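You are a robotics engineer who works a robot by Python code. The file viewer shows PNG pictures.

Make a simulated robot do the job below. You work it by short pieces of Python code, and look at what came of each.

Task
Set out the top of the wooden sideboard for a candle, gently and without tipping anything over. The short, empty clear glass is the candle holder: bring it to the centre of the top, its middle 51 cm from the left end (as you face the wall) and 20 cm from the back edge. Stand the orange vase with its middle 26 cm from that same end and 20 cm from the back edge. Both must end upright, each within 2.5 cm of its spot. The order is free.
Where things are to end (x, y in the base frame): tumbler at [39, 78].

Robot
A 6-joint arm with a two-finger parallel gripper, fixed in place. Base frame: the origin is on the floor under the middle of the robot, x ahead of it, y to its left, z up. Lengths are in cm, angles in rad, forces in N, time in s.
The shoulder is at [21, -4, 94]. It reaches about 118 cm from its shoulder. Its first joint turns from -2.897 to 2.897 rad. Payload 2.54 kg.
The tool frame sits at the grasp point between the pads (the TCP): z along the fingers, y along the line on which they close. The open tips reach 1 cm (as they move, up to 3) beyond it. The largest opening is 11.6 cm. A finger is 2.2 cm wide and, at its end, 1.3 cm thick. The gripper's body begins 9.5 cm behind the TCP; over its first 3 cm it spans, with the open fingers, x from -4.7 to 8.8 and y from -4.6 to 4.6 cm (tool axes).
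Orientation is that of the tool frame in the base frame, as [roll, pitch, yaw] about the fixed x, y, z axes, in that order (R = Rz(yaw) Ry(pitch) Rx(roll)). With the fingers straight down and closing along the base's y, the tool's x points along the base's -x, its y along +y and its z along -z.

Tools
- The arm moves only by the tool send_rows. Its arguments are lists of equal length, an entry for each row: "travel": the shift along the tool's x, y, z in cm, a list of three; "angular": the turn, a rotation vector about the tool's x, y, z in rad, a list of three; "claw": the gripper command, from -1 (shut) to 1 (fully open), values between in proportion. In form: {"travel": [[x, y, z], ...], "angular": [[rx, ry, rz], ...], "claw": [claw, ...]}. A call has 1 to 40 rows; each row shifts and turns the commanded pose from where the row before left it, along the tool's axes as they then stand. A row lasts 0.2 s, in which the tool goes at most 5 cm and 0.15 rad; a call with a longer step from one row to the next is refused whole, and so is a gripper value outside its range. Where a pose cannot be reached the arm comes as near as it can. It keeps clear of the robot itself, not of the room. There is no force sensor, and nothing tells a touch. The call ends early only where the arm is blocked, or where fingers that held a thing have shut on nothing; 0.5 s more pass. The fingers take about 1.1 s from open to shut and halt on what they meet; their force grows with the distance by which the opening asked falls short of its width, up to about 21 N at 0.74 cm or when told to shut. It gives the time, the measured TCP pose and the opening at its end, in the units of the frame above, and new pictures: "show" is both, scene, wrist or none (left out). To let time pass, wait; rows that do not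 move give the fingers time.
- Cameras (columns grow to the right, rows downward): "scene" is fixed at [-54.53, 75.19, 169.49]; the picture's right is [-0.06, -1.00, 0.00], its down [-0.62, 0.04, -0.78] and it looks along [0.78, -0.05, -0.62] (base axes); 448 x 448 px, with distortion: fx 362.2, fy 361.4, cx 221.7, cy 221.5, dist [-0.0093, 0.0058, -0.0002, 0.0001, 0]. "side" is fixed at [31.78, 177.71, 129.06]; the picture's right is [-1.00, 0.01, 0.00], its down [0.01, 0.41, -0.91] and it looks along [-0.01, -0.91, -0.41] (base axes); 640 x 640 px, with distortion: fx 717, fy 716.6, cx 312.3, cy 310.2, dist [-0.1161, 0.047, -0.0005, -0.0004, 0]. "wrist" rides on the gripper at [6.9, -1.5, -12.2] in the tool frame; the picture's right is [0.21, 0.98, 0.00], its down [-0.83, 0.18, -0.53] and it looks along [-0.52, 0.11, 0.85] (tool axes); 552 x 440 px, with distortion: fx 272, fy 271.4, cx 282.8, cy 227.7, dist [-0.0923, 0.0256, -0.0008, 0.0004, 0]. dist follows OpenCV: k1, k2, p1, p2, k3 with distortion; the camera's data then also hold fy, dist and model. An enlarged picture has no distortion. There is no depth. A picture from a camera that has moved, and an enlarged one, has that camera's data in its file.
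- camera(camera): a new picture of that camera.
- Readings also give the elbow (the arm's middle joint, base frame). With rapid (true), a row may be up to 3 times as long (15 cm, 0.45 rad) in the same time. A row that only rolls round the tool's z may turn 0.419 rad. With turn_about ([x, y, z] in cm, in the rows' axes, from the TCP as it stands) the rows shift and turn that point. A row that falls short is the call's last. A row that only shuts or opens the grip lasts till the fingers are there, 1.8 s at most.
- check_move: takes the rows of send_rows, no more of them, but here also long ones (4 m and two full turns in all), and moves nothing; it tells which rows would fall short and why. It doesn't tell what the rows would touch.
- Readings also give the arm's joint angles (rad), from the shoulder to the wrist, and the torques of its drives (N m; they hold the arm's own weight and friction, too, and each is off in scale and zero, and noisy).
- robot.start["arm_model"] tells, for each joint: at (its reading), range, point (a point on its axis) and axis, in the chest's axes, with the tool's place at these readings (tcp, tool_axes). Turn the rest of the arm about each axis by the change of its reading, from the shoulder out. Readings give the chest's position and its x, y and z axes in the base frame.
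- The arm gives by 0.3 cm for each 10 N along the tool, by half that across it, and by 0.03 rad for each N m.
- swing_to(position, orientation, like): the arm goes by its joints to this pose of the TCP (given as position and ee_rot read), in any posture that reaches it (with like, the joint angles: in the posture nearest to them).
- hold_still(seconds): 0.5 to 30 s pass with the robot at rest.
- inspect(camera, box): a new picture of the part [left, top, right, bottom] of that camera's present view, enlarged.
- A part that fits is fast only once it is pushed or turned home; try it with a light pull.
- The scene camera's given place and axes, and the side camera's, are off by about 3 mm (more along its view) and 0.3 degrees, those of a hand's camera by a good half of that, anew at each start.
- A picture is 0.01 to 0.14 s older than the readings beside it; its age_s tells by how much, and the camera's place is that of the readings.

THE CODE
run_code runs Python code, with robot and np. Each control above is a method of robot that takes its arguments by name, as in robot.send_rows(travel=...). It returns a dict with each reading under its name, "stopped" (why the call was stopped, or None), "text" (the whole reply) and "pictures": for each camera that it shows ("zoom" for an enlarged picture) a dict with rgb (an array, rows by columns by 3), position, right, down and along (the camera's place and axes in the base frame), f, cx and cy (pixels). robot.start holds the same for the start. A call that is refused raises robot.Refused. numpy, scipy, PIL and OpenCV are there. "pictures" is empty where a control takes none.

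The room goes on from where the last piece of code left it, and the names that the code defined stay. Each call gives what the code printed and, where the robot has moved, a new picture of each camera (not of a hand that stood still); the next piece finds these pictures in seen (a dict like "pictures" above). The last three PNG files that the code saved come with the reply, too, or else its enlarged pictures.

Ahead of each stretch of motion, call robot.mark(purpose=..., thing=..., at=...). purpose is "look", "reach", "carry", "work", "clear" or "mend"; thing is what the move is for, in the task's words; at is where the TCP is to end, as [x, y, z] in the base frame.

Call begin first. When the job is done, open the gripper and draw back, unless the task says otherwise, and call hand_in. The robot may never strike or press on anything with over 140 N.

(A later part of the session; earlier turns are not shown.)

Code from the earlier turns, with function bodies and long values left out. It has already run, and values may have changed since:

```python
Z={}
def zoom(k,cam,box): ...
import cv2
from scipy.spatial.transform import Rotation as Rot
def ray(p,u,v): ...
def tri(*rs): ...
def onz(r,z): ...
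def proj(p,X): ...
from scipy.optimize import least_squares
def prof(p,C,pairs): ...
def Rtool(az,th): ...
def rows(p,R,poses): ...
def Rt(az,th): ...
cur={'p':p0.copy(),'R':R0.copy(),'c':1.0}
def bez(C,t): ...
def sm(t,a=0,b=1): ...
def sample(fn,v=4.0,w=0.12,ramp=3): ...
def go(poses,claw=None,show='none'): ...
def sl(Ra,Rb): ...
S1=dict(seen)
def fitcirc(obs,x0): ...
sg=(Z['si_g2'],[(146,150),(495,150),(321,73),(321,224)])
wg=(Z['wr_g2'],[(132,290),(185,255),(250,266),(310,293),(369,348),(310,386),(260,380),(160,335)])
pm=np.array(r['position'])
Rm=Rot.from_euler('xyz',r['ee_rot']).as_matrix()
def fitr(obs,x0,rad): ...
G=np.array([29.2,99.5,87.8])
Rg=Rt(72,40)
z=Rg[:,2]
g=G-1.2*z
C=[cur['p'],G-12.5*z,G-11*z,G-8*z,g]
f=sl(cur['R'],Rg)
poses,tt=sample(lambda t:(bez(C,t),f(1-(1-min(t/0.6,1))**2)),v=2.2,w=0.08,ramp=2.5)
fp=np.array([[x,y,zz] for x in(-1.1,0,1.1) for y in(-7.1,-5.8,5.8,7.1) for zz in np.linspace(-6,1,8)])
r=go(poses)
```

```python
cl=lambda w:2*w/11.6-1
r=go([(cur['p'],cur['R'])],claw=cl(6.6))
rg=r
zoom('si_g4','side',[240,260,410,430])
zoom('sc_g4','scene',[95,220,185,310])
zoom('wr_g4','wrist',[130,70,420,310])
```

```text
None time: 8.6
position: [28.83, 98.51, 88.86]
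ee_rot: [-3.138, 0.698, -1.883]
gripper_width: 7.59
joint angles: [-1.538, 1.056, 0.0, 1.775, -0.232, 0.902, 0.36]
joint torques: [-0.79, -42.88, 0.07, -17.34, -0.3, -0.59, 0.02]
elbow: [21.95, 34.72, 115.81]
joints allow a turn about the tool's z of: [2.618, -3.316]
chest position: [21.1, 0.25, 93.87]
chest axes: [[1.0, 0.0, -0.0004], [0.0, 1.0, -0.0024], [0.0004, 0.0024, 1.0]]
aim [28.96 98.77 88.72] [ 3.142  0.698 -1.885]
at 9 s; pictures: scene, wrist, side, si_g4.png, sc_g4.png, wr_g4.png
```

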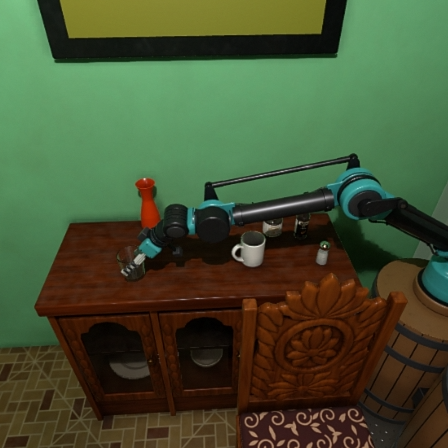

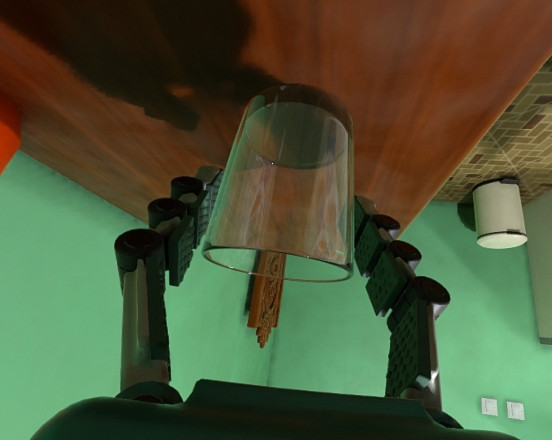

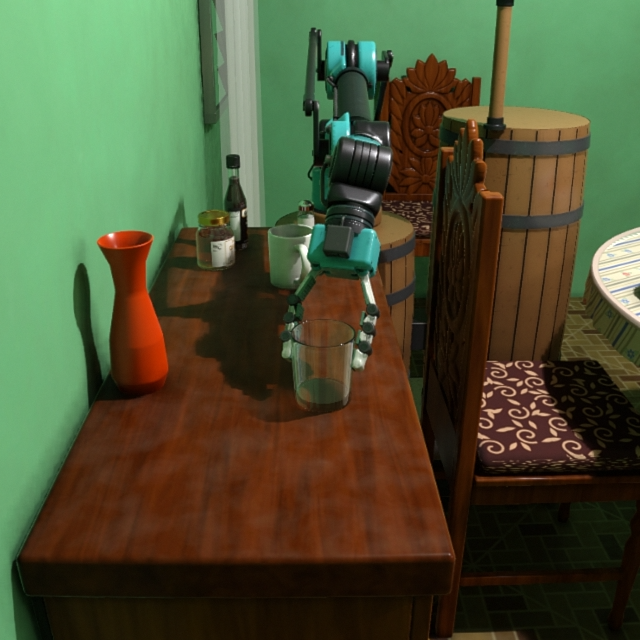

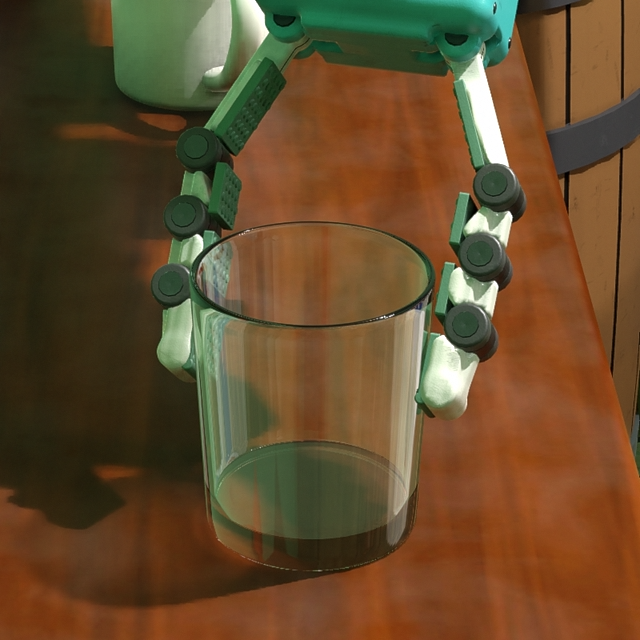

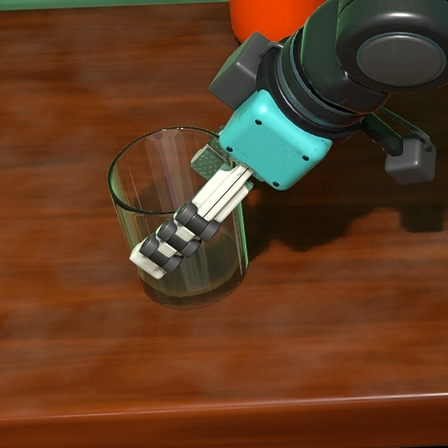

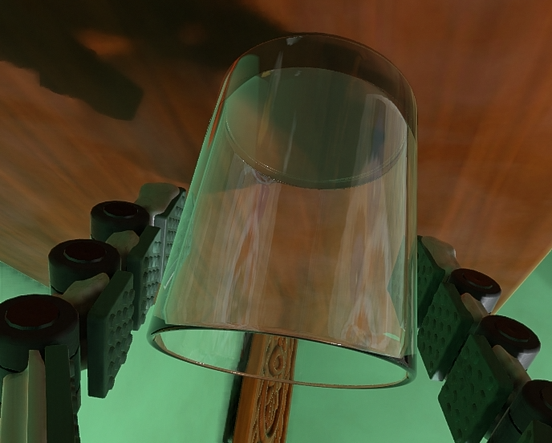

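```python
off=1.1 # glass axis ahead of the TCP, level
def hv(az):return np.array([np.cos(np.radians(az)),np.sin(np.radians(az)),0])
up=np.array([0,0,1.])
zg=cur['p'][2]
tg=np.array([38.7,77.7,zg])-off*hv(22)
a=cur['p'].copy();b=tg+1.2*up
C=[a,a+5*up,a+6*up,b+5*up,b+4*up,b]
poses,tt=sample(lambda t:(bez(C,t),Rt(72-50*sm(t,0.08,0.92),40)),v=2.4,w=0.08,ramp=3)
robot.mark(purpose='carry',thing='short clear glass',at=tg.round(1).tolist())
r=go(poses)
zoom('si_g5','side',[190,210,360,380])
zoom('sc_g5','scene',[160,200,270,310])
zoom('wr_g5','wrist',[130,70,420,310])
```

```text
None time: 12.3
position: [37.56, 77.14, 90.08]
ee_rot: [3.135, 0.698, -2.763]
gripper_width: 7.59
joint angles: [-1.546, 0.733, 0.0, 2.044, -0.656, 1.309, 1.255]
joint torques: [-0.65, -36.11, 0.26, -16.77, -1.55, -0.43, -0.02]
elbow: [21.8, 25.91, 126.77]
joints allow a turn about the tool's z of: [1.745, -4.189]
chest position: [21.11, 0.23, 93.87]
chest axes: [[1.0, 0.0, -0.0005], [0.0, 1.0, -0.0021], [0.0005, 0.0021, 1.0]]
aim [37.68 77.29 89.92] [-3.142  0.698 -2.758]
at 12 s; pictures: scene, wrist, side, si_g5.png, sc_g5.png, wr_g5.png
```

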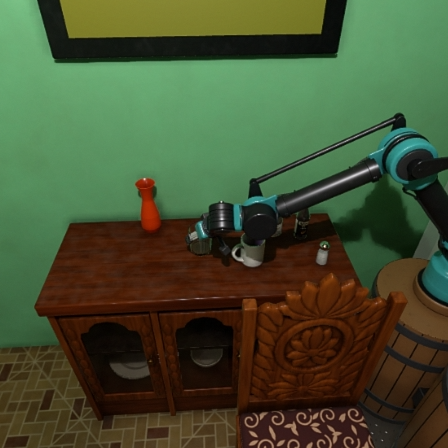

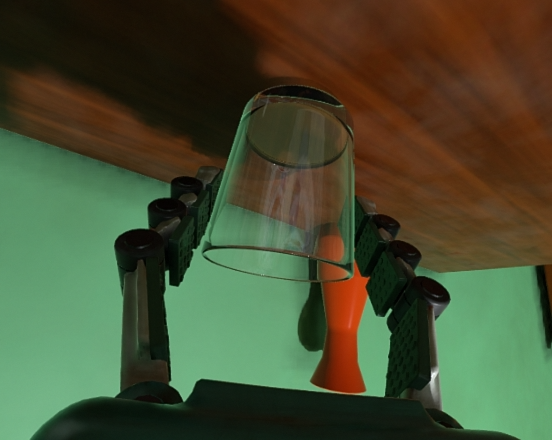

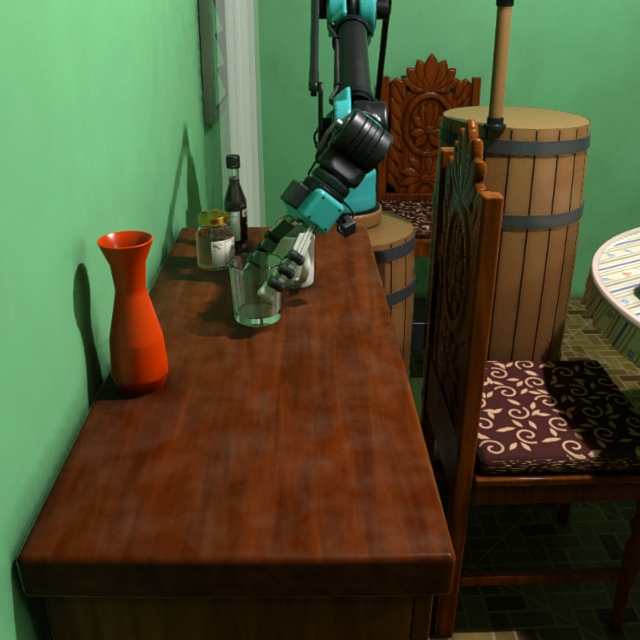

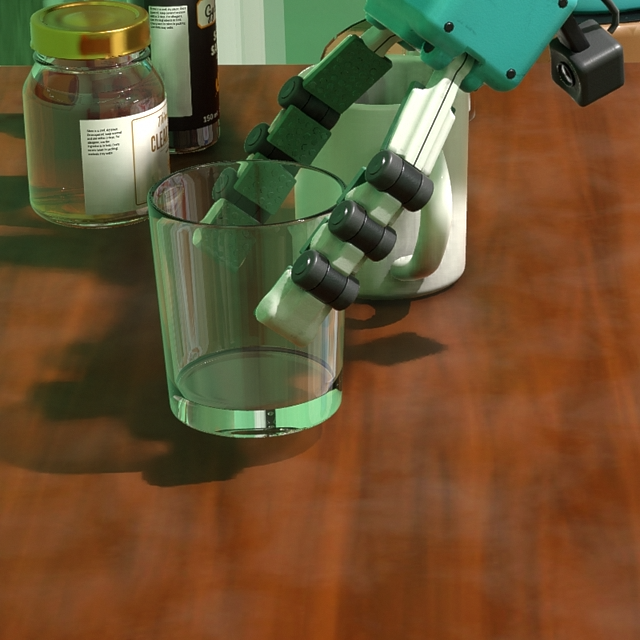

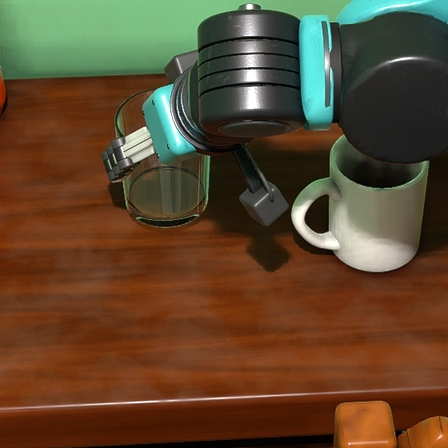

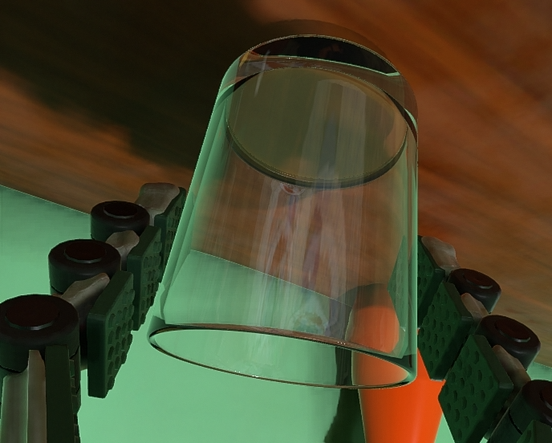

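```python
zoom('wr_v5','wrist',[250,240,450,400])
R=cur['R'];a=cur['p'].copy()
r=go([(a-d*up,R) for d in (0.4,0.85,1.15,1.35)])
robot.mark(purpose='clear',thing='short clear glass',at=(cur['p']-9*R[:,2]).round(1).tolist())
r=go([(cur['p'],R)],claw=cl(10.6))
zoom('si_g6','side',[190,210,360,380])
zoom('si_v6','side',[45,220,225,400])
```

```text
None time: 13.4
position: [37.53, 77.22, 88.96]
ee_rot: [3.141, 0.704, -2.76]
gripper_width: 7.59
joint angles: [-1.548, 0.749, 0.0, 2.068, -0.661, 1.311, 1.255]
joint torques: [-1.61, -35.29, 0.44, -14.83, -0.23, 0.13, -0.04]
elbow: [21.59, 26.29, 126.74]
joints allow a turn about the tool's z of: [1.745, -4.189]
chest position: [21.1, 0.21, 93.87]
chest axes: [[1.0, 0.0, -0.0004], [0.0, 1.0, -0.0019], [0.0004, 0.0019, 1.0]]
aim [37.68 77.29 88.57] [-3.142  0.698 -2.758]
None time: 14.3
position: [37.56, 77.18, 88.56]
ee_rot: [-3.139, 0.701, -2.758]
gripper_width: 10.66
joint angles: [-1.546, 0.75, 0.0, 2.07, -0.661, 1.311, 1.253]
joint torques: [-0.54, -36.72, 0.57, -16.45, -1.08, -0.37, -0.02]
elbow: [21.59, 26.29, 126.74]
joints allow a turn about the tool's z of: [1.745, -4.189]
chest position: [21.1, 0.22, 93.87]
chest axes: [[1.0, 0.0, -0.0005], [0.0, 1.0, -0.002], [0.0005, 0.002, 1.0]]
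aim [37.68 77.29 88.57] [-3.142  0.698 -2.758]
at 14 s; pictures: scene, wrist, side, wr_v5.png, si_g6.png, si_v6.png
```

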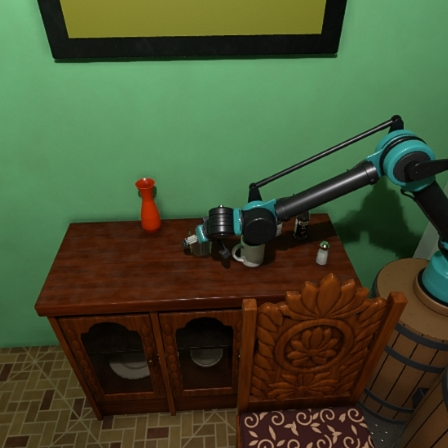

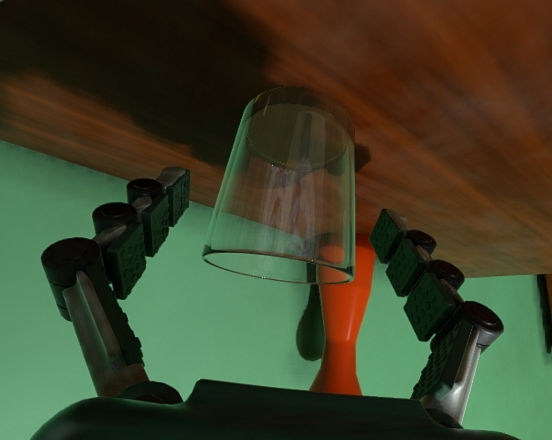

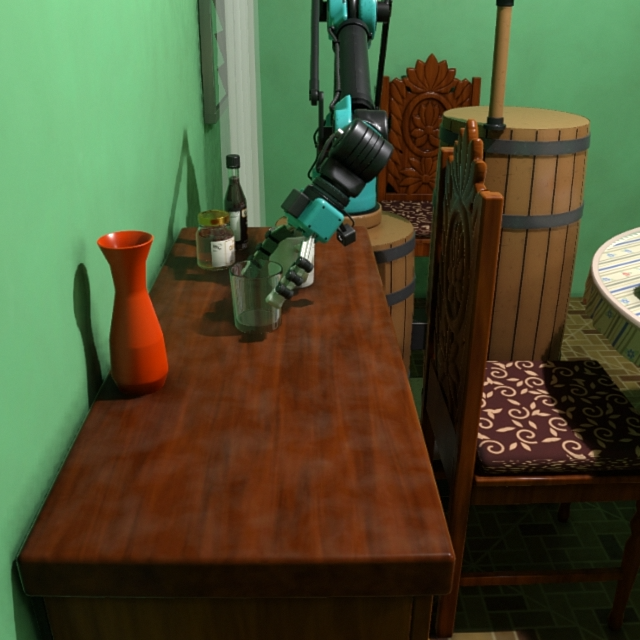

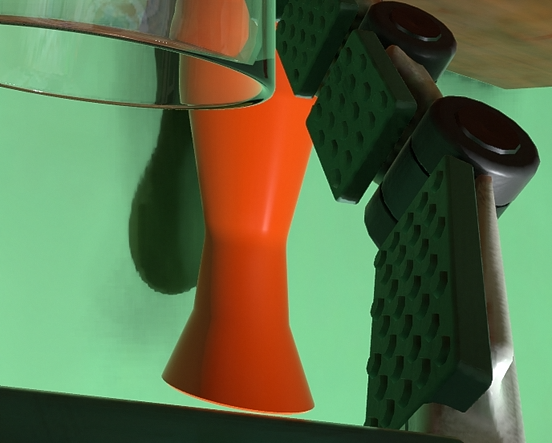

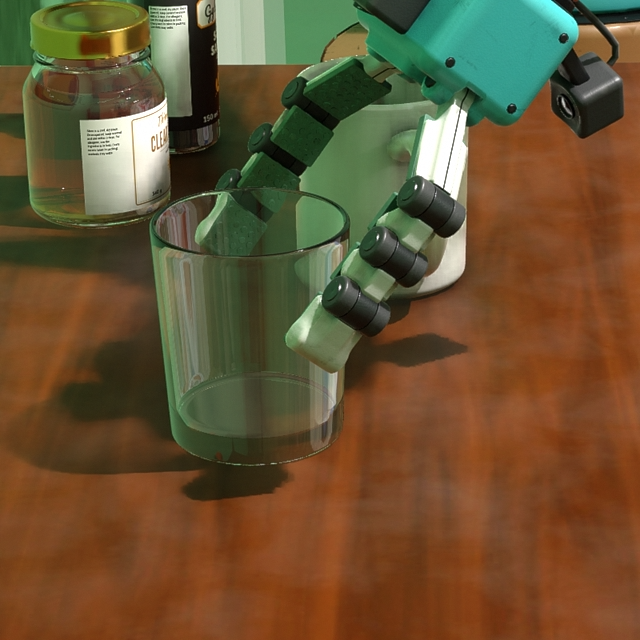

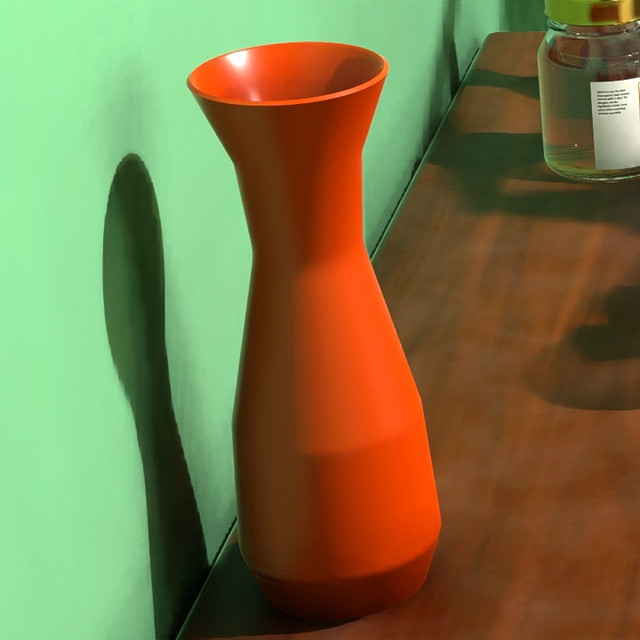

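```python
print(tri(ray(Z['wr_v5'],246,241),ray(Z['si_v6'],308.5,250)),tri(ray(Z['wr_v5'],238.5,392),ray(Z['si_v6'],288,73.5)))
V=np.array([53.1,95.9,96.2]);Rv=Rt(38,58);zv=Rv[:,2]
a=cur['p'].copy();za=cur['R'][:,2]
pre=V-9.5*zv
C=[a,a-7*za+2*up,a-9*za+6*up,pre-9*zv,pre-5*zv,pre]
poses,tt=sample(lambda t:(bez(C,t),Rt(22+16*sm(t,0.25,0.95),40+18*sm(t,0.25,0.95))),v=3.0,w=0.1,ramp=2.5)
cw=[10.6-(10.6-7.2)*sm(t,0.45,0.9) for t in tt]
for (q,Q),w in zip(poses,cw):
    fp=np.array([[x,y,zz] for x in(-1.1,0,1.1) for y in(-w/2-1.3,-w/2,w/2,w/2+1.3) for zz in np.linspace(-6,2.6,9)]+[[9.2,-1.5,-13.2],[7.7,-1.5,-11.2]])
    X=q+fp@Q.T
    d=np.hypot(np.maximum(0,np.linalg.norm(X[:,:2]-[38.6,77.6],axis=1)-4),np.maximum(0,X[:,2]-91.4)).min()
    print(q.round(1),round(w,1),round(d,2));assert d>1.1
robot.mark(purpose='reach',thing='orange vase',at=(V-1.6*zv).round(1).tolist())
r=go(poses,claw=[cl(w) for w in cw])
zoom('si_v7','side',[45,160,285,400])
zoom('wr_v7','wrist',[150,70,430,330])
zoom('sc_v7','scene',[120,160,230,270])
```

```text
(array([53.09, 96.46, 95.84]), [np.float64(0.02), np.float64(0.02)]) (array([ 53.09,  96.55, 102.35]), [np.float64(0.0), np.float64(0.0)])
[37.4 77.2 89.2] 10.6 1.25
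[36.5 76.8 90.7] 10.6 1.24
[35.5 76.6 93.3] 10.6 1.32
[35.  76.9 96.1] 10.6 2.44
[35.3 77.9 98.7] 10.6 4.58
[ 36.3  79.6 100.7] 10.6 6.63
[ 37.7  81.6 102.1] 10.4 8.13
[ 39.3  83.6 103.1] 9.7 9.18
[ 41.2  85.7 103.5] 8.7 10.42
[ 43.1  87.8 103.3] 7.7 11.92
[ 45.1  89.6 102.5] 7.2 10.43
[ 46.3  90.6 101.6] 7.2 9.4
[ 46.8  90.9 101.2] 7.2 9.03
None time: 17.4
position: [46.69, 90.86, 101.48]
ee_rot: [3.141, 1.014, -2.481]
gripper_width: 7.2
joint angles: [-1.459, 0.86, 0.0, 1.785, -0.855, 0.937, 1.096]
joint torques: [-0.42, -40.6, 0.04, -18.09, -1.15, -0.91, -0.09]
elbow: [24.76, 29.7, 123.23]
joints allow a turn about the tool's z of: [1.92, -4.014]
chest position: [21.11, 0.24, 93.87]
chest axes: [[1.0, -0.0001, -0.0006], [0.0001, 1.0, -0.0023], [0.0006, 0.0023, 1.0]]
aim [ 46.75  90.94 101.23] [ 3.142  1.012 -2.478]
at 17 s; pictures: scene, wrist, side, si_v7.png, wr_v7.png, sc_v7.png
```

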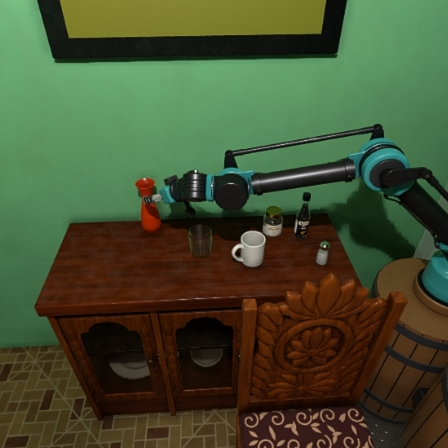

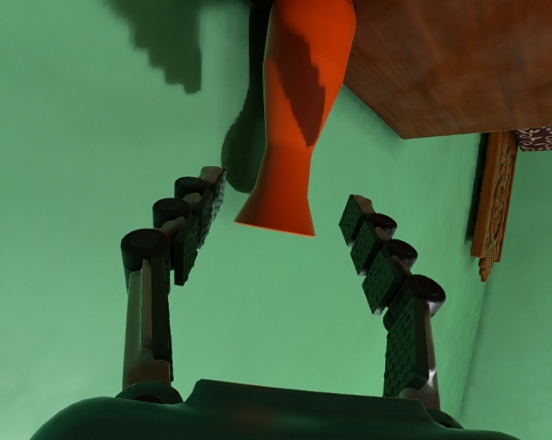

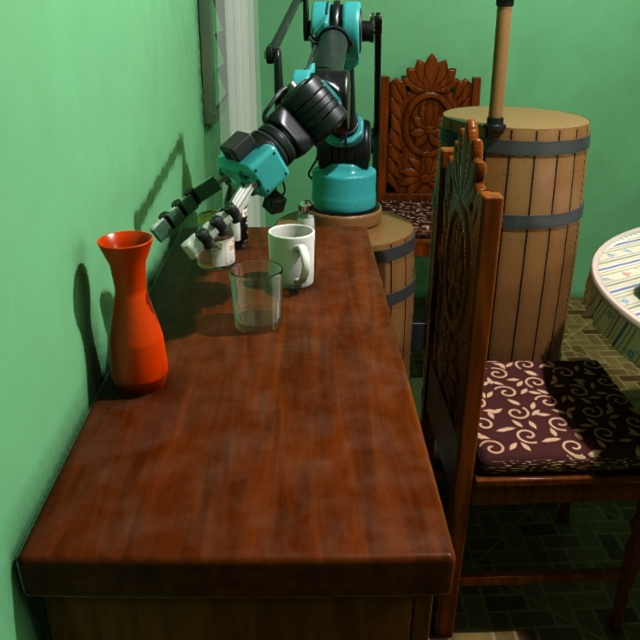

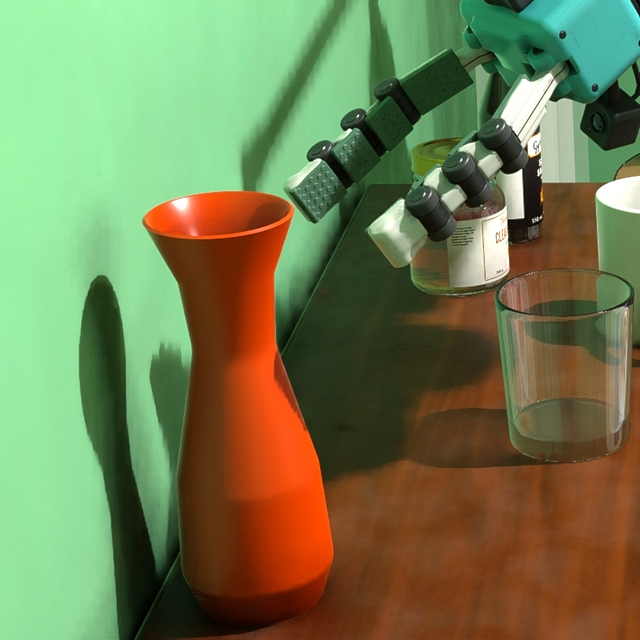

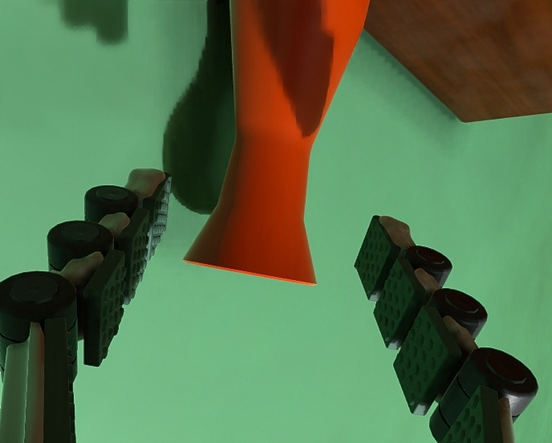

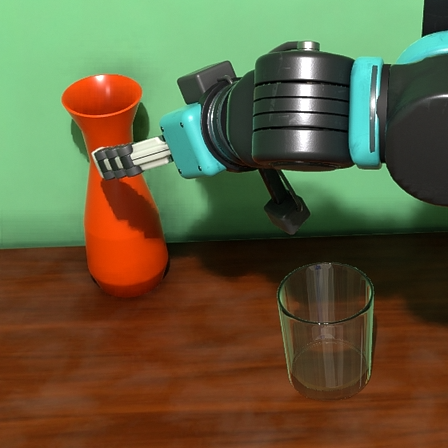

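```python
print('waist',tri(ray(Z['wr_v7'],273.5,143),ray(Z['si_v6'],308.5,250)),'rim',tri(ray(Z['wr_v7'],250,273),ray(Z['si_v6'],288,73.5)))
print('BL',tri(ray(Z['wr_v7'],463,123),ray(Z['si_bl'],100,308)))
print('glass',tri(ray(Z['sc_v7'],326,293),ray(Z['si_v7'],565,292)),onz(ray(Z['si_v7'],565,292),91.35))
pm=np.array(r['position']);Rm=Rot.from_euler('xyz',r['ee_rot']).as_matrix()
for y in (3.6,-3.6):
  for x in (-1.1,1.1):
    X=pm+Rm@np.array([x,y,2.5]);print(x,y,proj(Z['si_v7'],X).round(),proj(Z['wr_v7'],X).round())
W=tri(ray(Z['wr_v7'],273.5,143),ray(Z['si_v6'],308.5,250))[0]
print(Rm.T@(W-pm))
```

```text
waist (array([53.11, 96.22, 95.64]), [np.float64(0.09), np.float64(0.09)]) rim (array([ 53.14,  96.35, 102.29]), [np.float64(0.01), np.float64(0.01)])
BL (array([ 58.23, 128.17,  82.16]), [np.float64(0.16), np.float64(0.16)])
glass (array([38.84, 76.71, 90.98]), [np.float64(0.14), np.float64(0.14)]) [38.87 77.4  91.35]
-1.1 3.6 [[368. 232.]] [[349. 261.]]
1.1 3.6 [[393. 265.]] [[368. 210.]]
-1.1 -3.6 [[295. 195.]] [[164. 226.]]
1.1 -3.6 [[320. 227.]] [[170. 170.]]
[ 0.54081506  0.28716024 10.18217354]
at 17 s; pictures: none, as the robot has not moved
```

```python
V=np.array([53.15,96.15,96.15]);gv=V-1.5*zv
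a=cur['p'].copy()
poses,tt=sample(lambda t:(a+(gv-a)*t,Rv),v=1.9,ramp=2)
r=go(poses)
zoom('si_v8','side',[45,180,265,400])
```

```text
None time: 19.2
position: [51.97, 95.31, 97.1]
ee_rot: [3.141, 1.014, -2.481]
gripper_width: 7.2
joint angles: [-1.403, 1.04, 0.0, 1.728, -0.827, 0.895, 1.051]
joint torques: [-0.01, -44.2, 0.43, -17.96, -1.02, -0.89, -0.18]
elbow: [27.29, 33.96, 116.48]
joints allow a turn about the tool's z of: [1.92, -4.014]
chest position: [21.11, 0.26, 93.87]
chest axes: [[1.0, 0.0, -0.0006], [0.0, 1.0, -0.0024], [0.0006, 0.0024, 1.0]]
aim [52.15 95.37 96.94] [ 3.142  1.012 -2.478]
at 19 s; pictures: scene, wrist, side, si_v8.png
```

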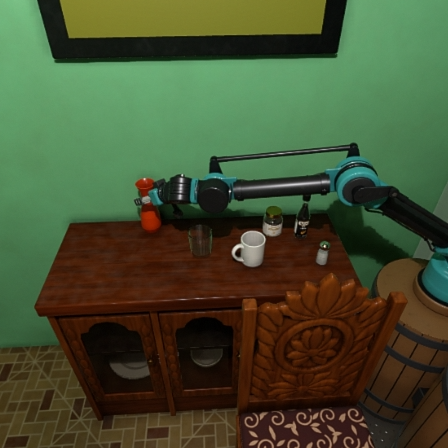

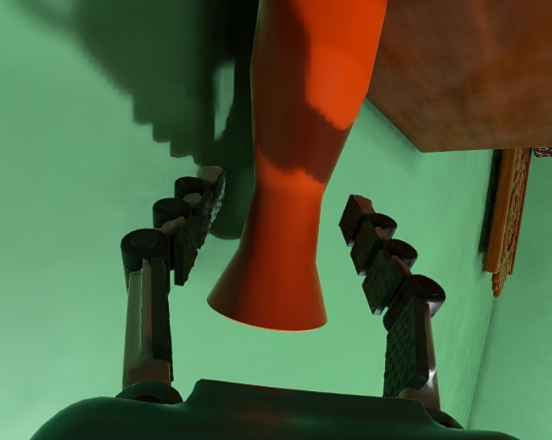

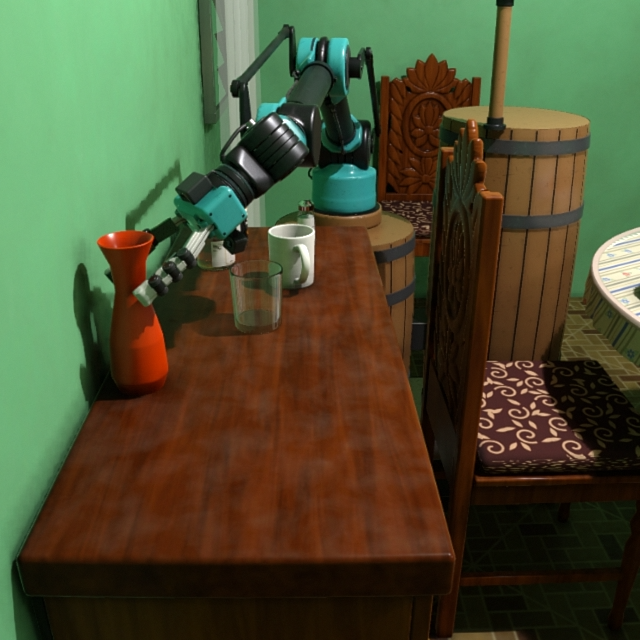

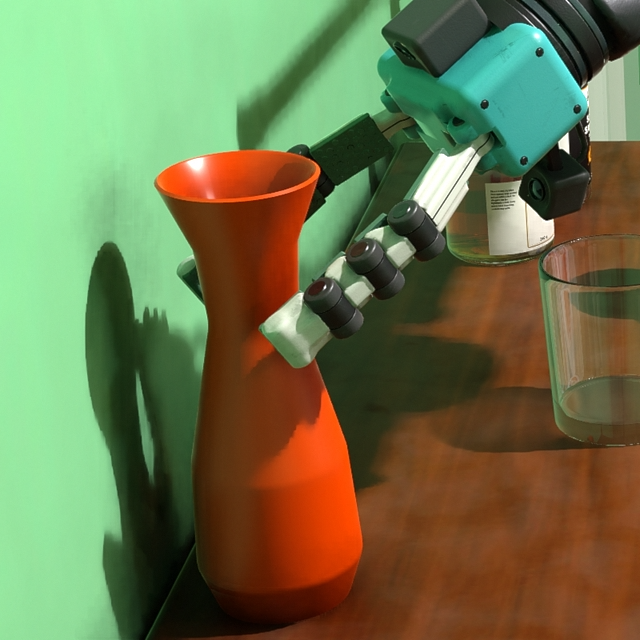

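```python
r=go([(cur['p'],cur['R'])],claw=cl(3.0))
rv=r
zoom('si_v9','side',[45,180,265,400])
zoom('wr_v9','wrist',[150,90,430,350])
```

```text
None time: 20.3
position: [51.96, 95.32, 97.11]
ee_rot: [-3.138, 1.012, -2.482]
gripper_width: 4.18
joint angles: [-1.403, 1.042, 0.0, 1.724, -0.826, 0.897, 1.049]
joint torques: [-1.25, -43.58, 0.01, -17.96, -1.07, -0.77, -0.06]
elbow: [27.29, 33.96, 116.48]
joints allow a turn about the tool's z of: [1.92, -4.014]
chest position: [21.12, 0.26, 93.87]
chest axes: [[1.0, 0.0, -0.0006], [0.0, 1.0, -0.0024], [0.0006, 0.0024, 1.0]]
aim [52.15 95.37 96.94] [ 3.142  1.012 -2.478]
at 20 s; pictures: scene, wrist, side, si_v9.png, wr_v9.png
```

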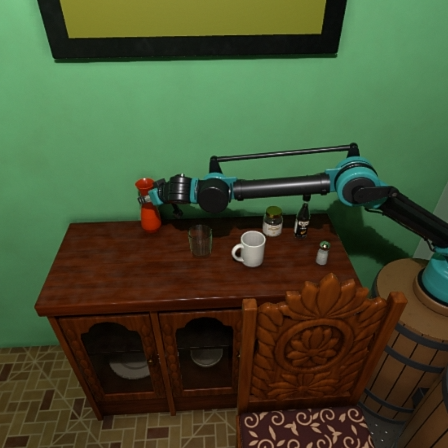

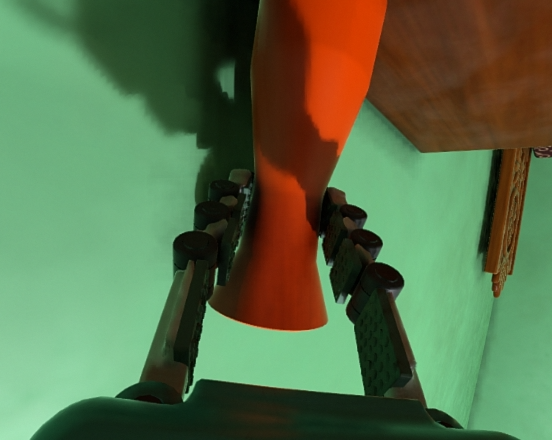

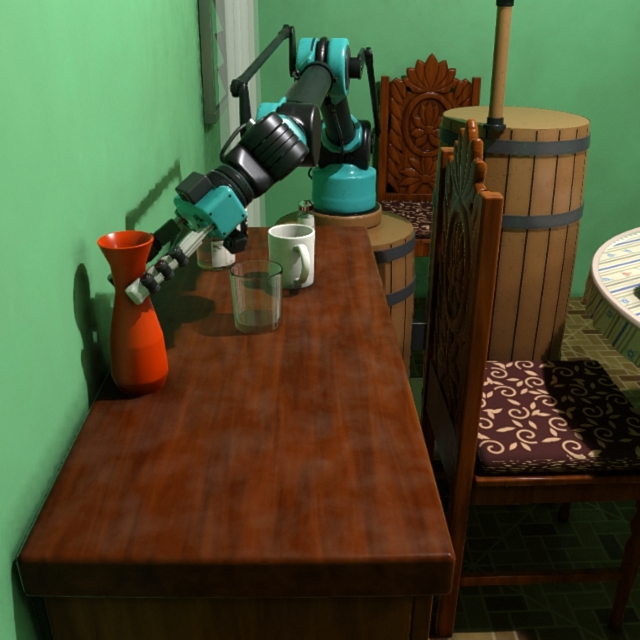

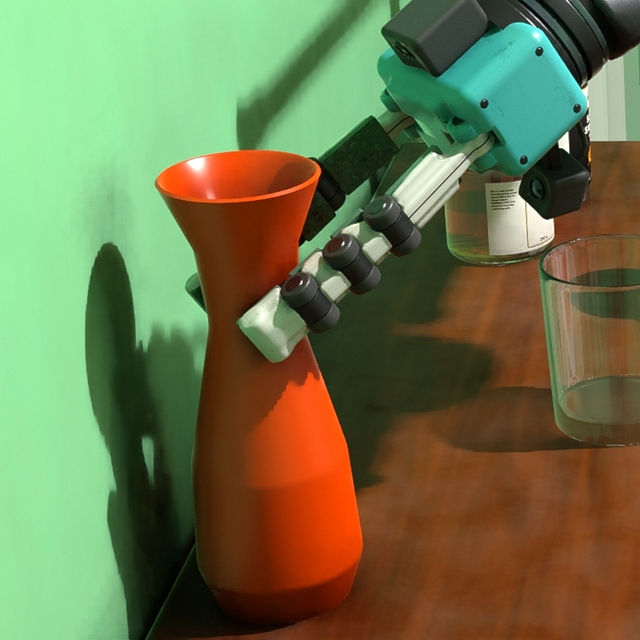

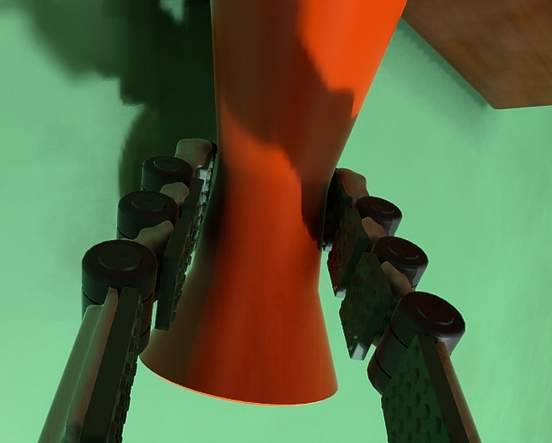

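```python
a=cur['p'].copy()
tv=np.array([38.65,102.5,a[2]])-1.27*hv(60)
b=tv+1.2*up
C=[a,a+4*up,a+4.5*up-np.array([1,0,0]),b+3.5*up,b+3*up,b]
poses,tt=sample(lambda t:(bez(C,t),Rt(38+22*sm(t,0.1,0.9),58)),v=2.0,w=0.07,ramp=3)
robot.mark(purpose='carry',thing='orange vase',at=tv.round(1).tolist())
r=go(poses)
zoom('si_v10','side',[140,210,360,430])
zoom('wr_v10','wrist',[150,90,430,350])
zoom('sc_v10','scene',[80,175,180,275])
```

```text
None time: 23.3
position: [38.03, 101.22, 98.15]
ee_rot: [3.141, 1.014, -2.096]
gripper_width: 4.18
joint angles: [-1.497, 1.028, 0.0, 1.71, -0.614, 0.7, 0.745]
joint torques: [0.02, -44.68, 0.03, -19.96, -0.8, -1.54, -0.1]
elbow: [24.03, 34.02, 117.19]
joints allow a turn about the tool's z of: [2.269, -3.665]
chest position: [21.11, 0.28, 93.87]
chest axes: [[1.0, 0.0001, -0.0005], [-0.0001, 1.0, -0.0026], [0.0005, 0.0026, 1.0]]
aim [ 38.02 101.4   98.14] [-3.142  1.012 -2.094]
at 23 s; pictures: scene, wrist, side, si_v10.png, wr_v10.png, sc_v10.png
```

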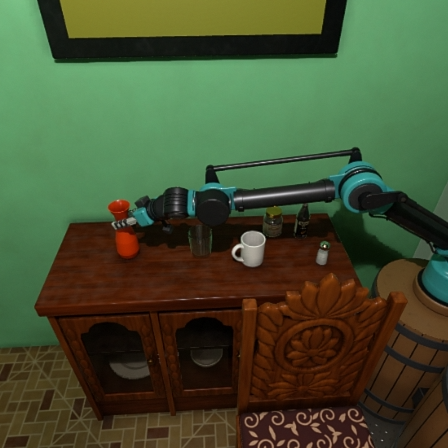

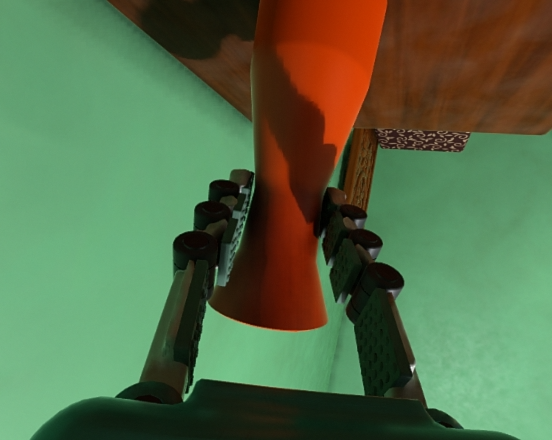

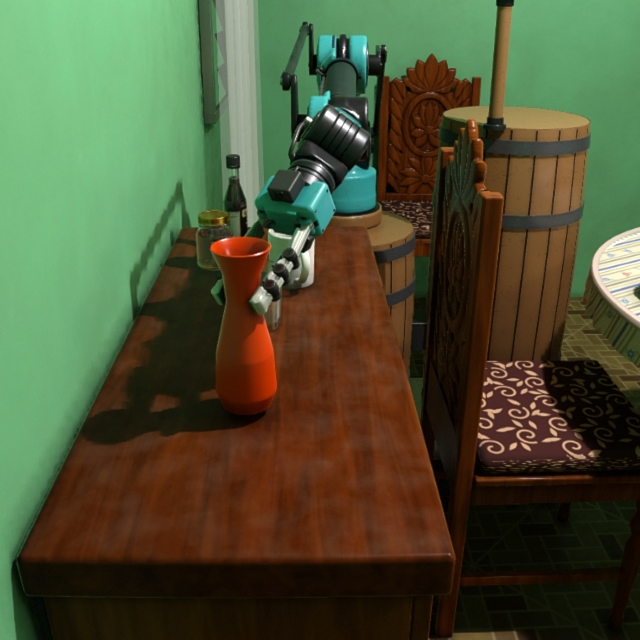

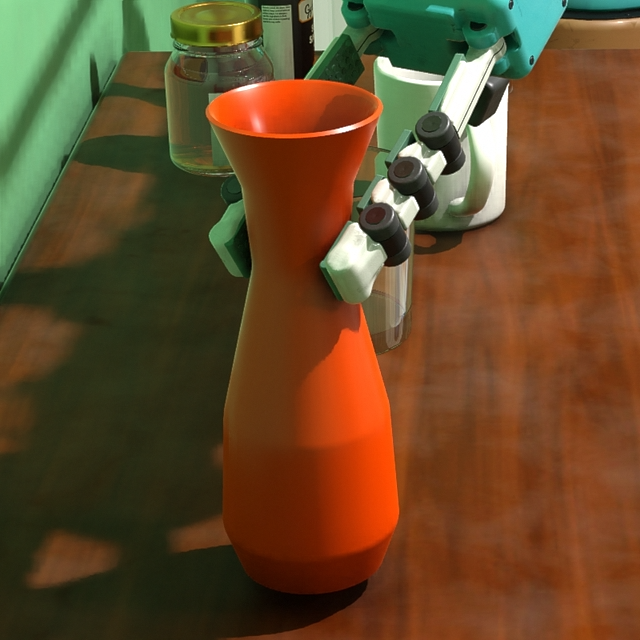

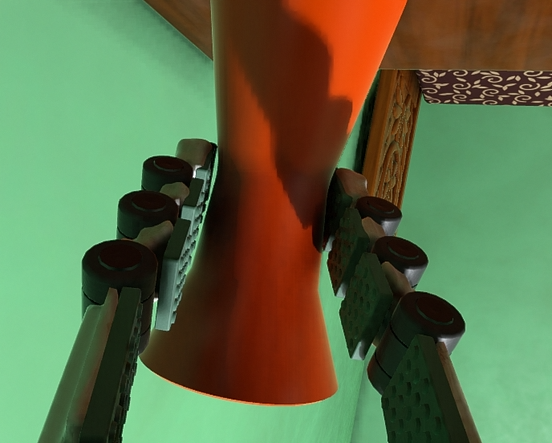

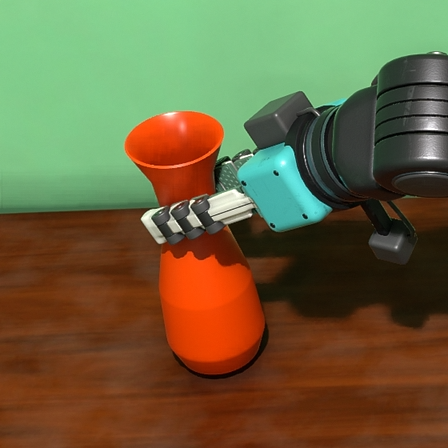

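```python
R=cur['R'];a=cur['p'].copy()
r=go([(a-d*up,R) for d in (0.35,0.75,1.0,1.15)])
end=cur['p']-14*R[:,2]+3*up
robot.mark(purpose='clear',thing='orange vase',at=end.round(1).tolist())
r=go([(cur['p'],R)],claw=cl(8.5))
zoom('si_v11','side',[140,210,360,430])
```

```text
None time: 24.6
position: [37.88, 101.27, 96.98]
ee_rot: [-3.14, 1.014, -2.096]
gripper_width: 4.18
joint angles: [-1.497, 1.035, 0.0, 1.733, -0.616, 0.702, 0.747]
joint torques: [0.02, -44.67, 0.09, -18.73, -0.68, -1.37, -0.13]
elbow: [24.1, 34.09, 116.78]
joints allow a turn about the tool's z of: [2.269, -3.665]
chest position: [21.11, 0.26, 93.87]
chest axes: [[1.0, 0.0, -0.0005], [0.0, 1.0, -0.0025], [0.0005, 0.0025, 1.0]]
aim [ 38.02 101.4   96.99] [-3.142  1.012 -2.094]
None time: 25.5
position: [37.9, 101.29, 97.01]
ee_rot: [3.14, 1.01, -2.099]
gripper_width: 8.51
joint angles: [-1.497, 1.037, 0.0, 1.73, -0.609, 0.703, 0.744]
joint torques: [-0.43, -44.16, -0.2, -18.87, -0.78, -1.24, 0.01]
elbow: [24.1, 34.09, 116.78]
joints allow a turn about the tool's z of: [2.269, -3.665]
chest position: [21.11, 0.27, 93.87]
chest axes: [[1.0, 0.0, -0.0005], [0.0, 1.0, -0.0025], [0.0005, 0.0025, 1.0]]
aim [ 38.02 101.4   96.99] [-3.142  1.012 -2.094]
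at 26 s; pictures: scene, wrist, side, si_v11.png
```

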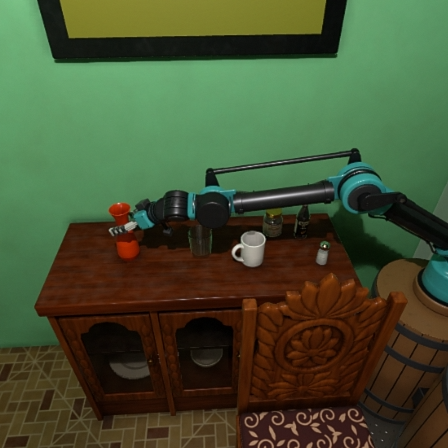

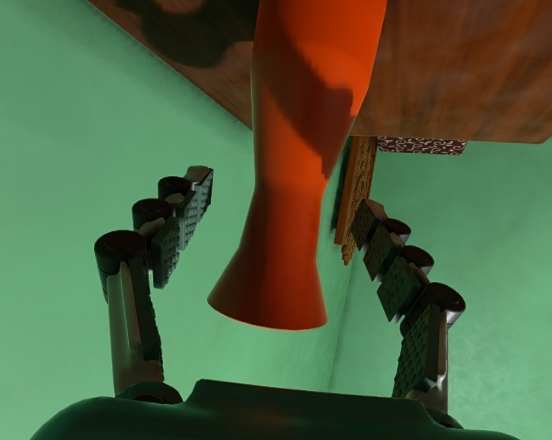

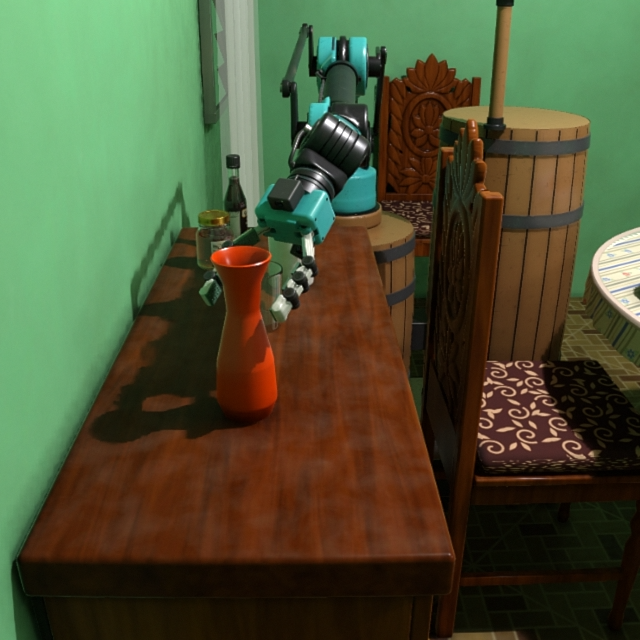

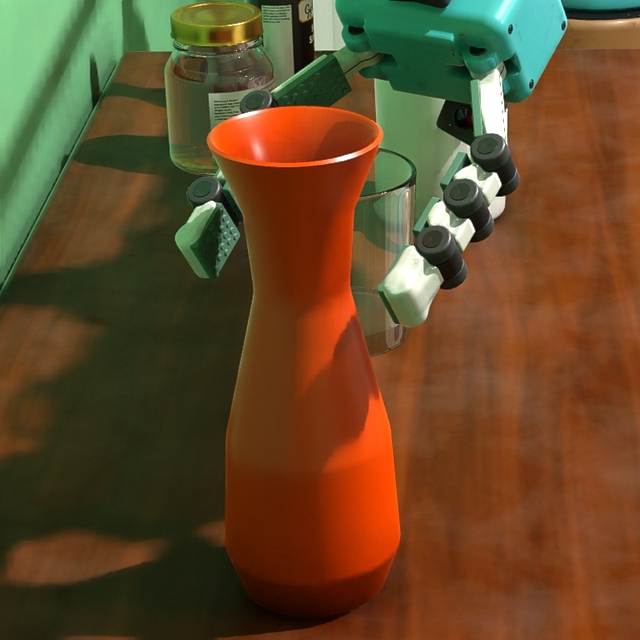

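```python
a=cur['p'].copy();R=cur['R']
end=a-18*R[:,2]+4*up
C=[a,a-11*R[:,2],end]
poses,tt=sample(lambda t:(bez(C,t),R),v=3.5,ramp=2.5)
robot.mark(purpose='clear',thing='orange vase',at=end.round(1).tolist())
r=go(poses,claw=1.0)
zoom('si_e','side',[140,210,360,430])
zoom('sc_e','scene',[95,165,225,295])
zoom('sc_e2','scene',[225,180,345,300])
```

```text
None time: 27.8
position: [30.19, 88.06, 110.63]
ee_rot: [3.14, 1.008, -2.099]
gripper_width: 11.63
joint angles: [-1.588, 0.597, 0.0, 1.745, -0.688, 0.759, 0.848]
joint torques: [-0.84, -35.21, 0.12, -18.34, -1.0, -1.06, -0.02]
elbow: [20.66, 21.2, 130.86]
joints allow a turn about the tool's z of: [2.094, -3.84]
chest position: [21.1, 0.21, 93.87]
chest axes: [[1.0, 0.0, -0.0004], [0.0, 1.0, -0.0019], [0.0004, 0.0019, 1.0]]
aim [ 30.38  88.18 110.53] [-3.142  1.012 -2.094]
at 28 s; pictures: scene, wrist, side, si_e.png, sc_e.png, sc_e2.png
```

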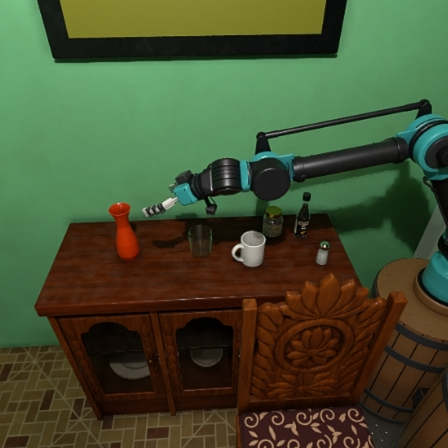

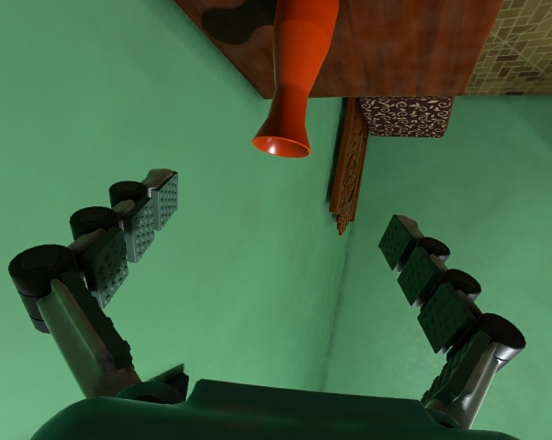

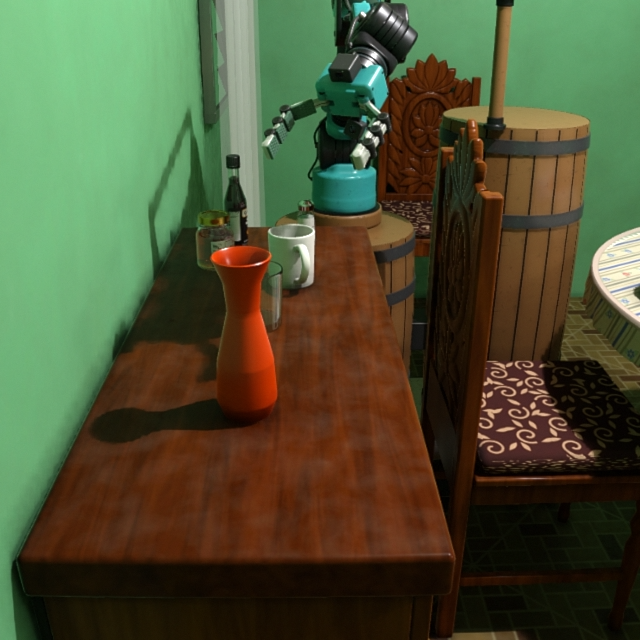

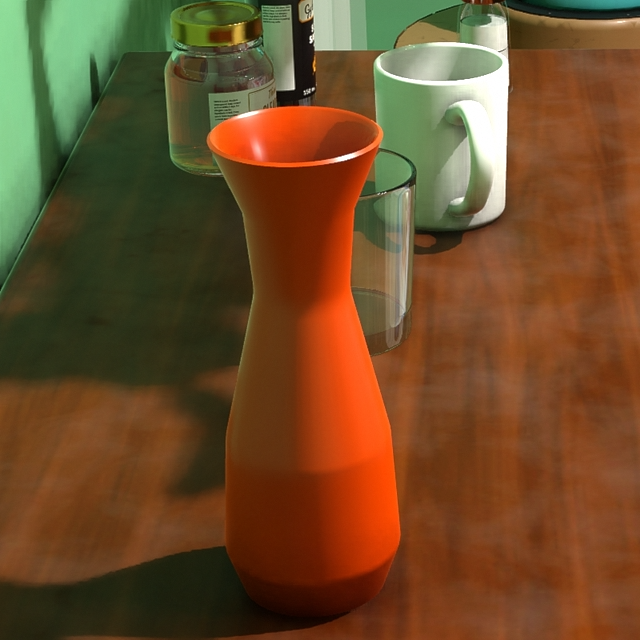

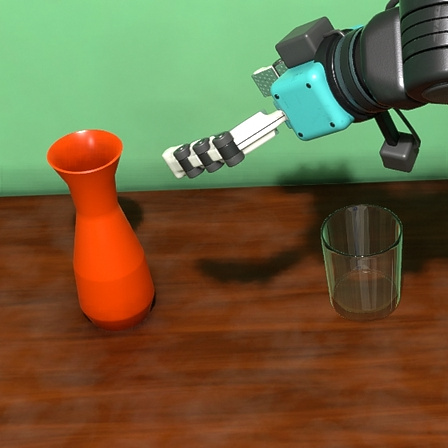

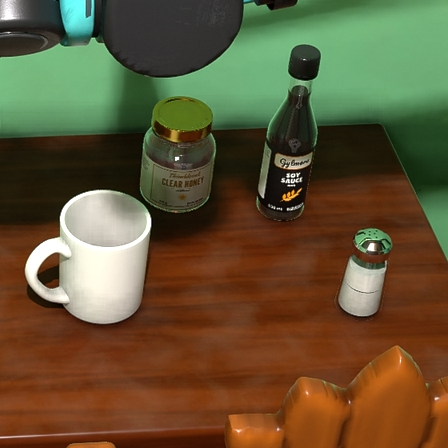

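```python
v=tri(ray(Z['sc_e'],85,151),ray(Z['si_e'],295,137))[0]
g=onz(ray(Z['sc_e'],362,231),90.95)
for n,X in(('vase',v),('glass',g)):print(n,X,'from left',round(127.45-X[1],1),'from back',round(58.68-X[0],1))
print('vase wrist/side',tri(ray(seen['wrist'],281.5,147),ray(Z['sc_e'],85,151),ray(Z['si_e'],295,137)))
```

```text
vase [ 38.79 101.63 101.79] from left 25.8 from back 19.9
glass [38.58 76.74 90.95] from left 50.7 from back 20.1
vase wrist/side (array([ 38.45, 101.86, 102.  ]), [np.float64(0.47), np.float64(0.3), np.float64(0.39)])
at 28 s; pictures: none, as the robot has not moved
```

Request:
hand_in()

```text
Handed in.
```

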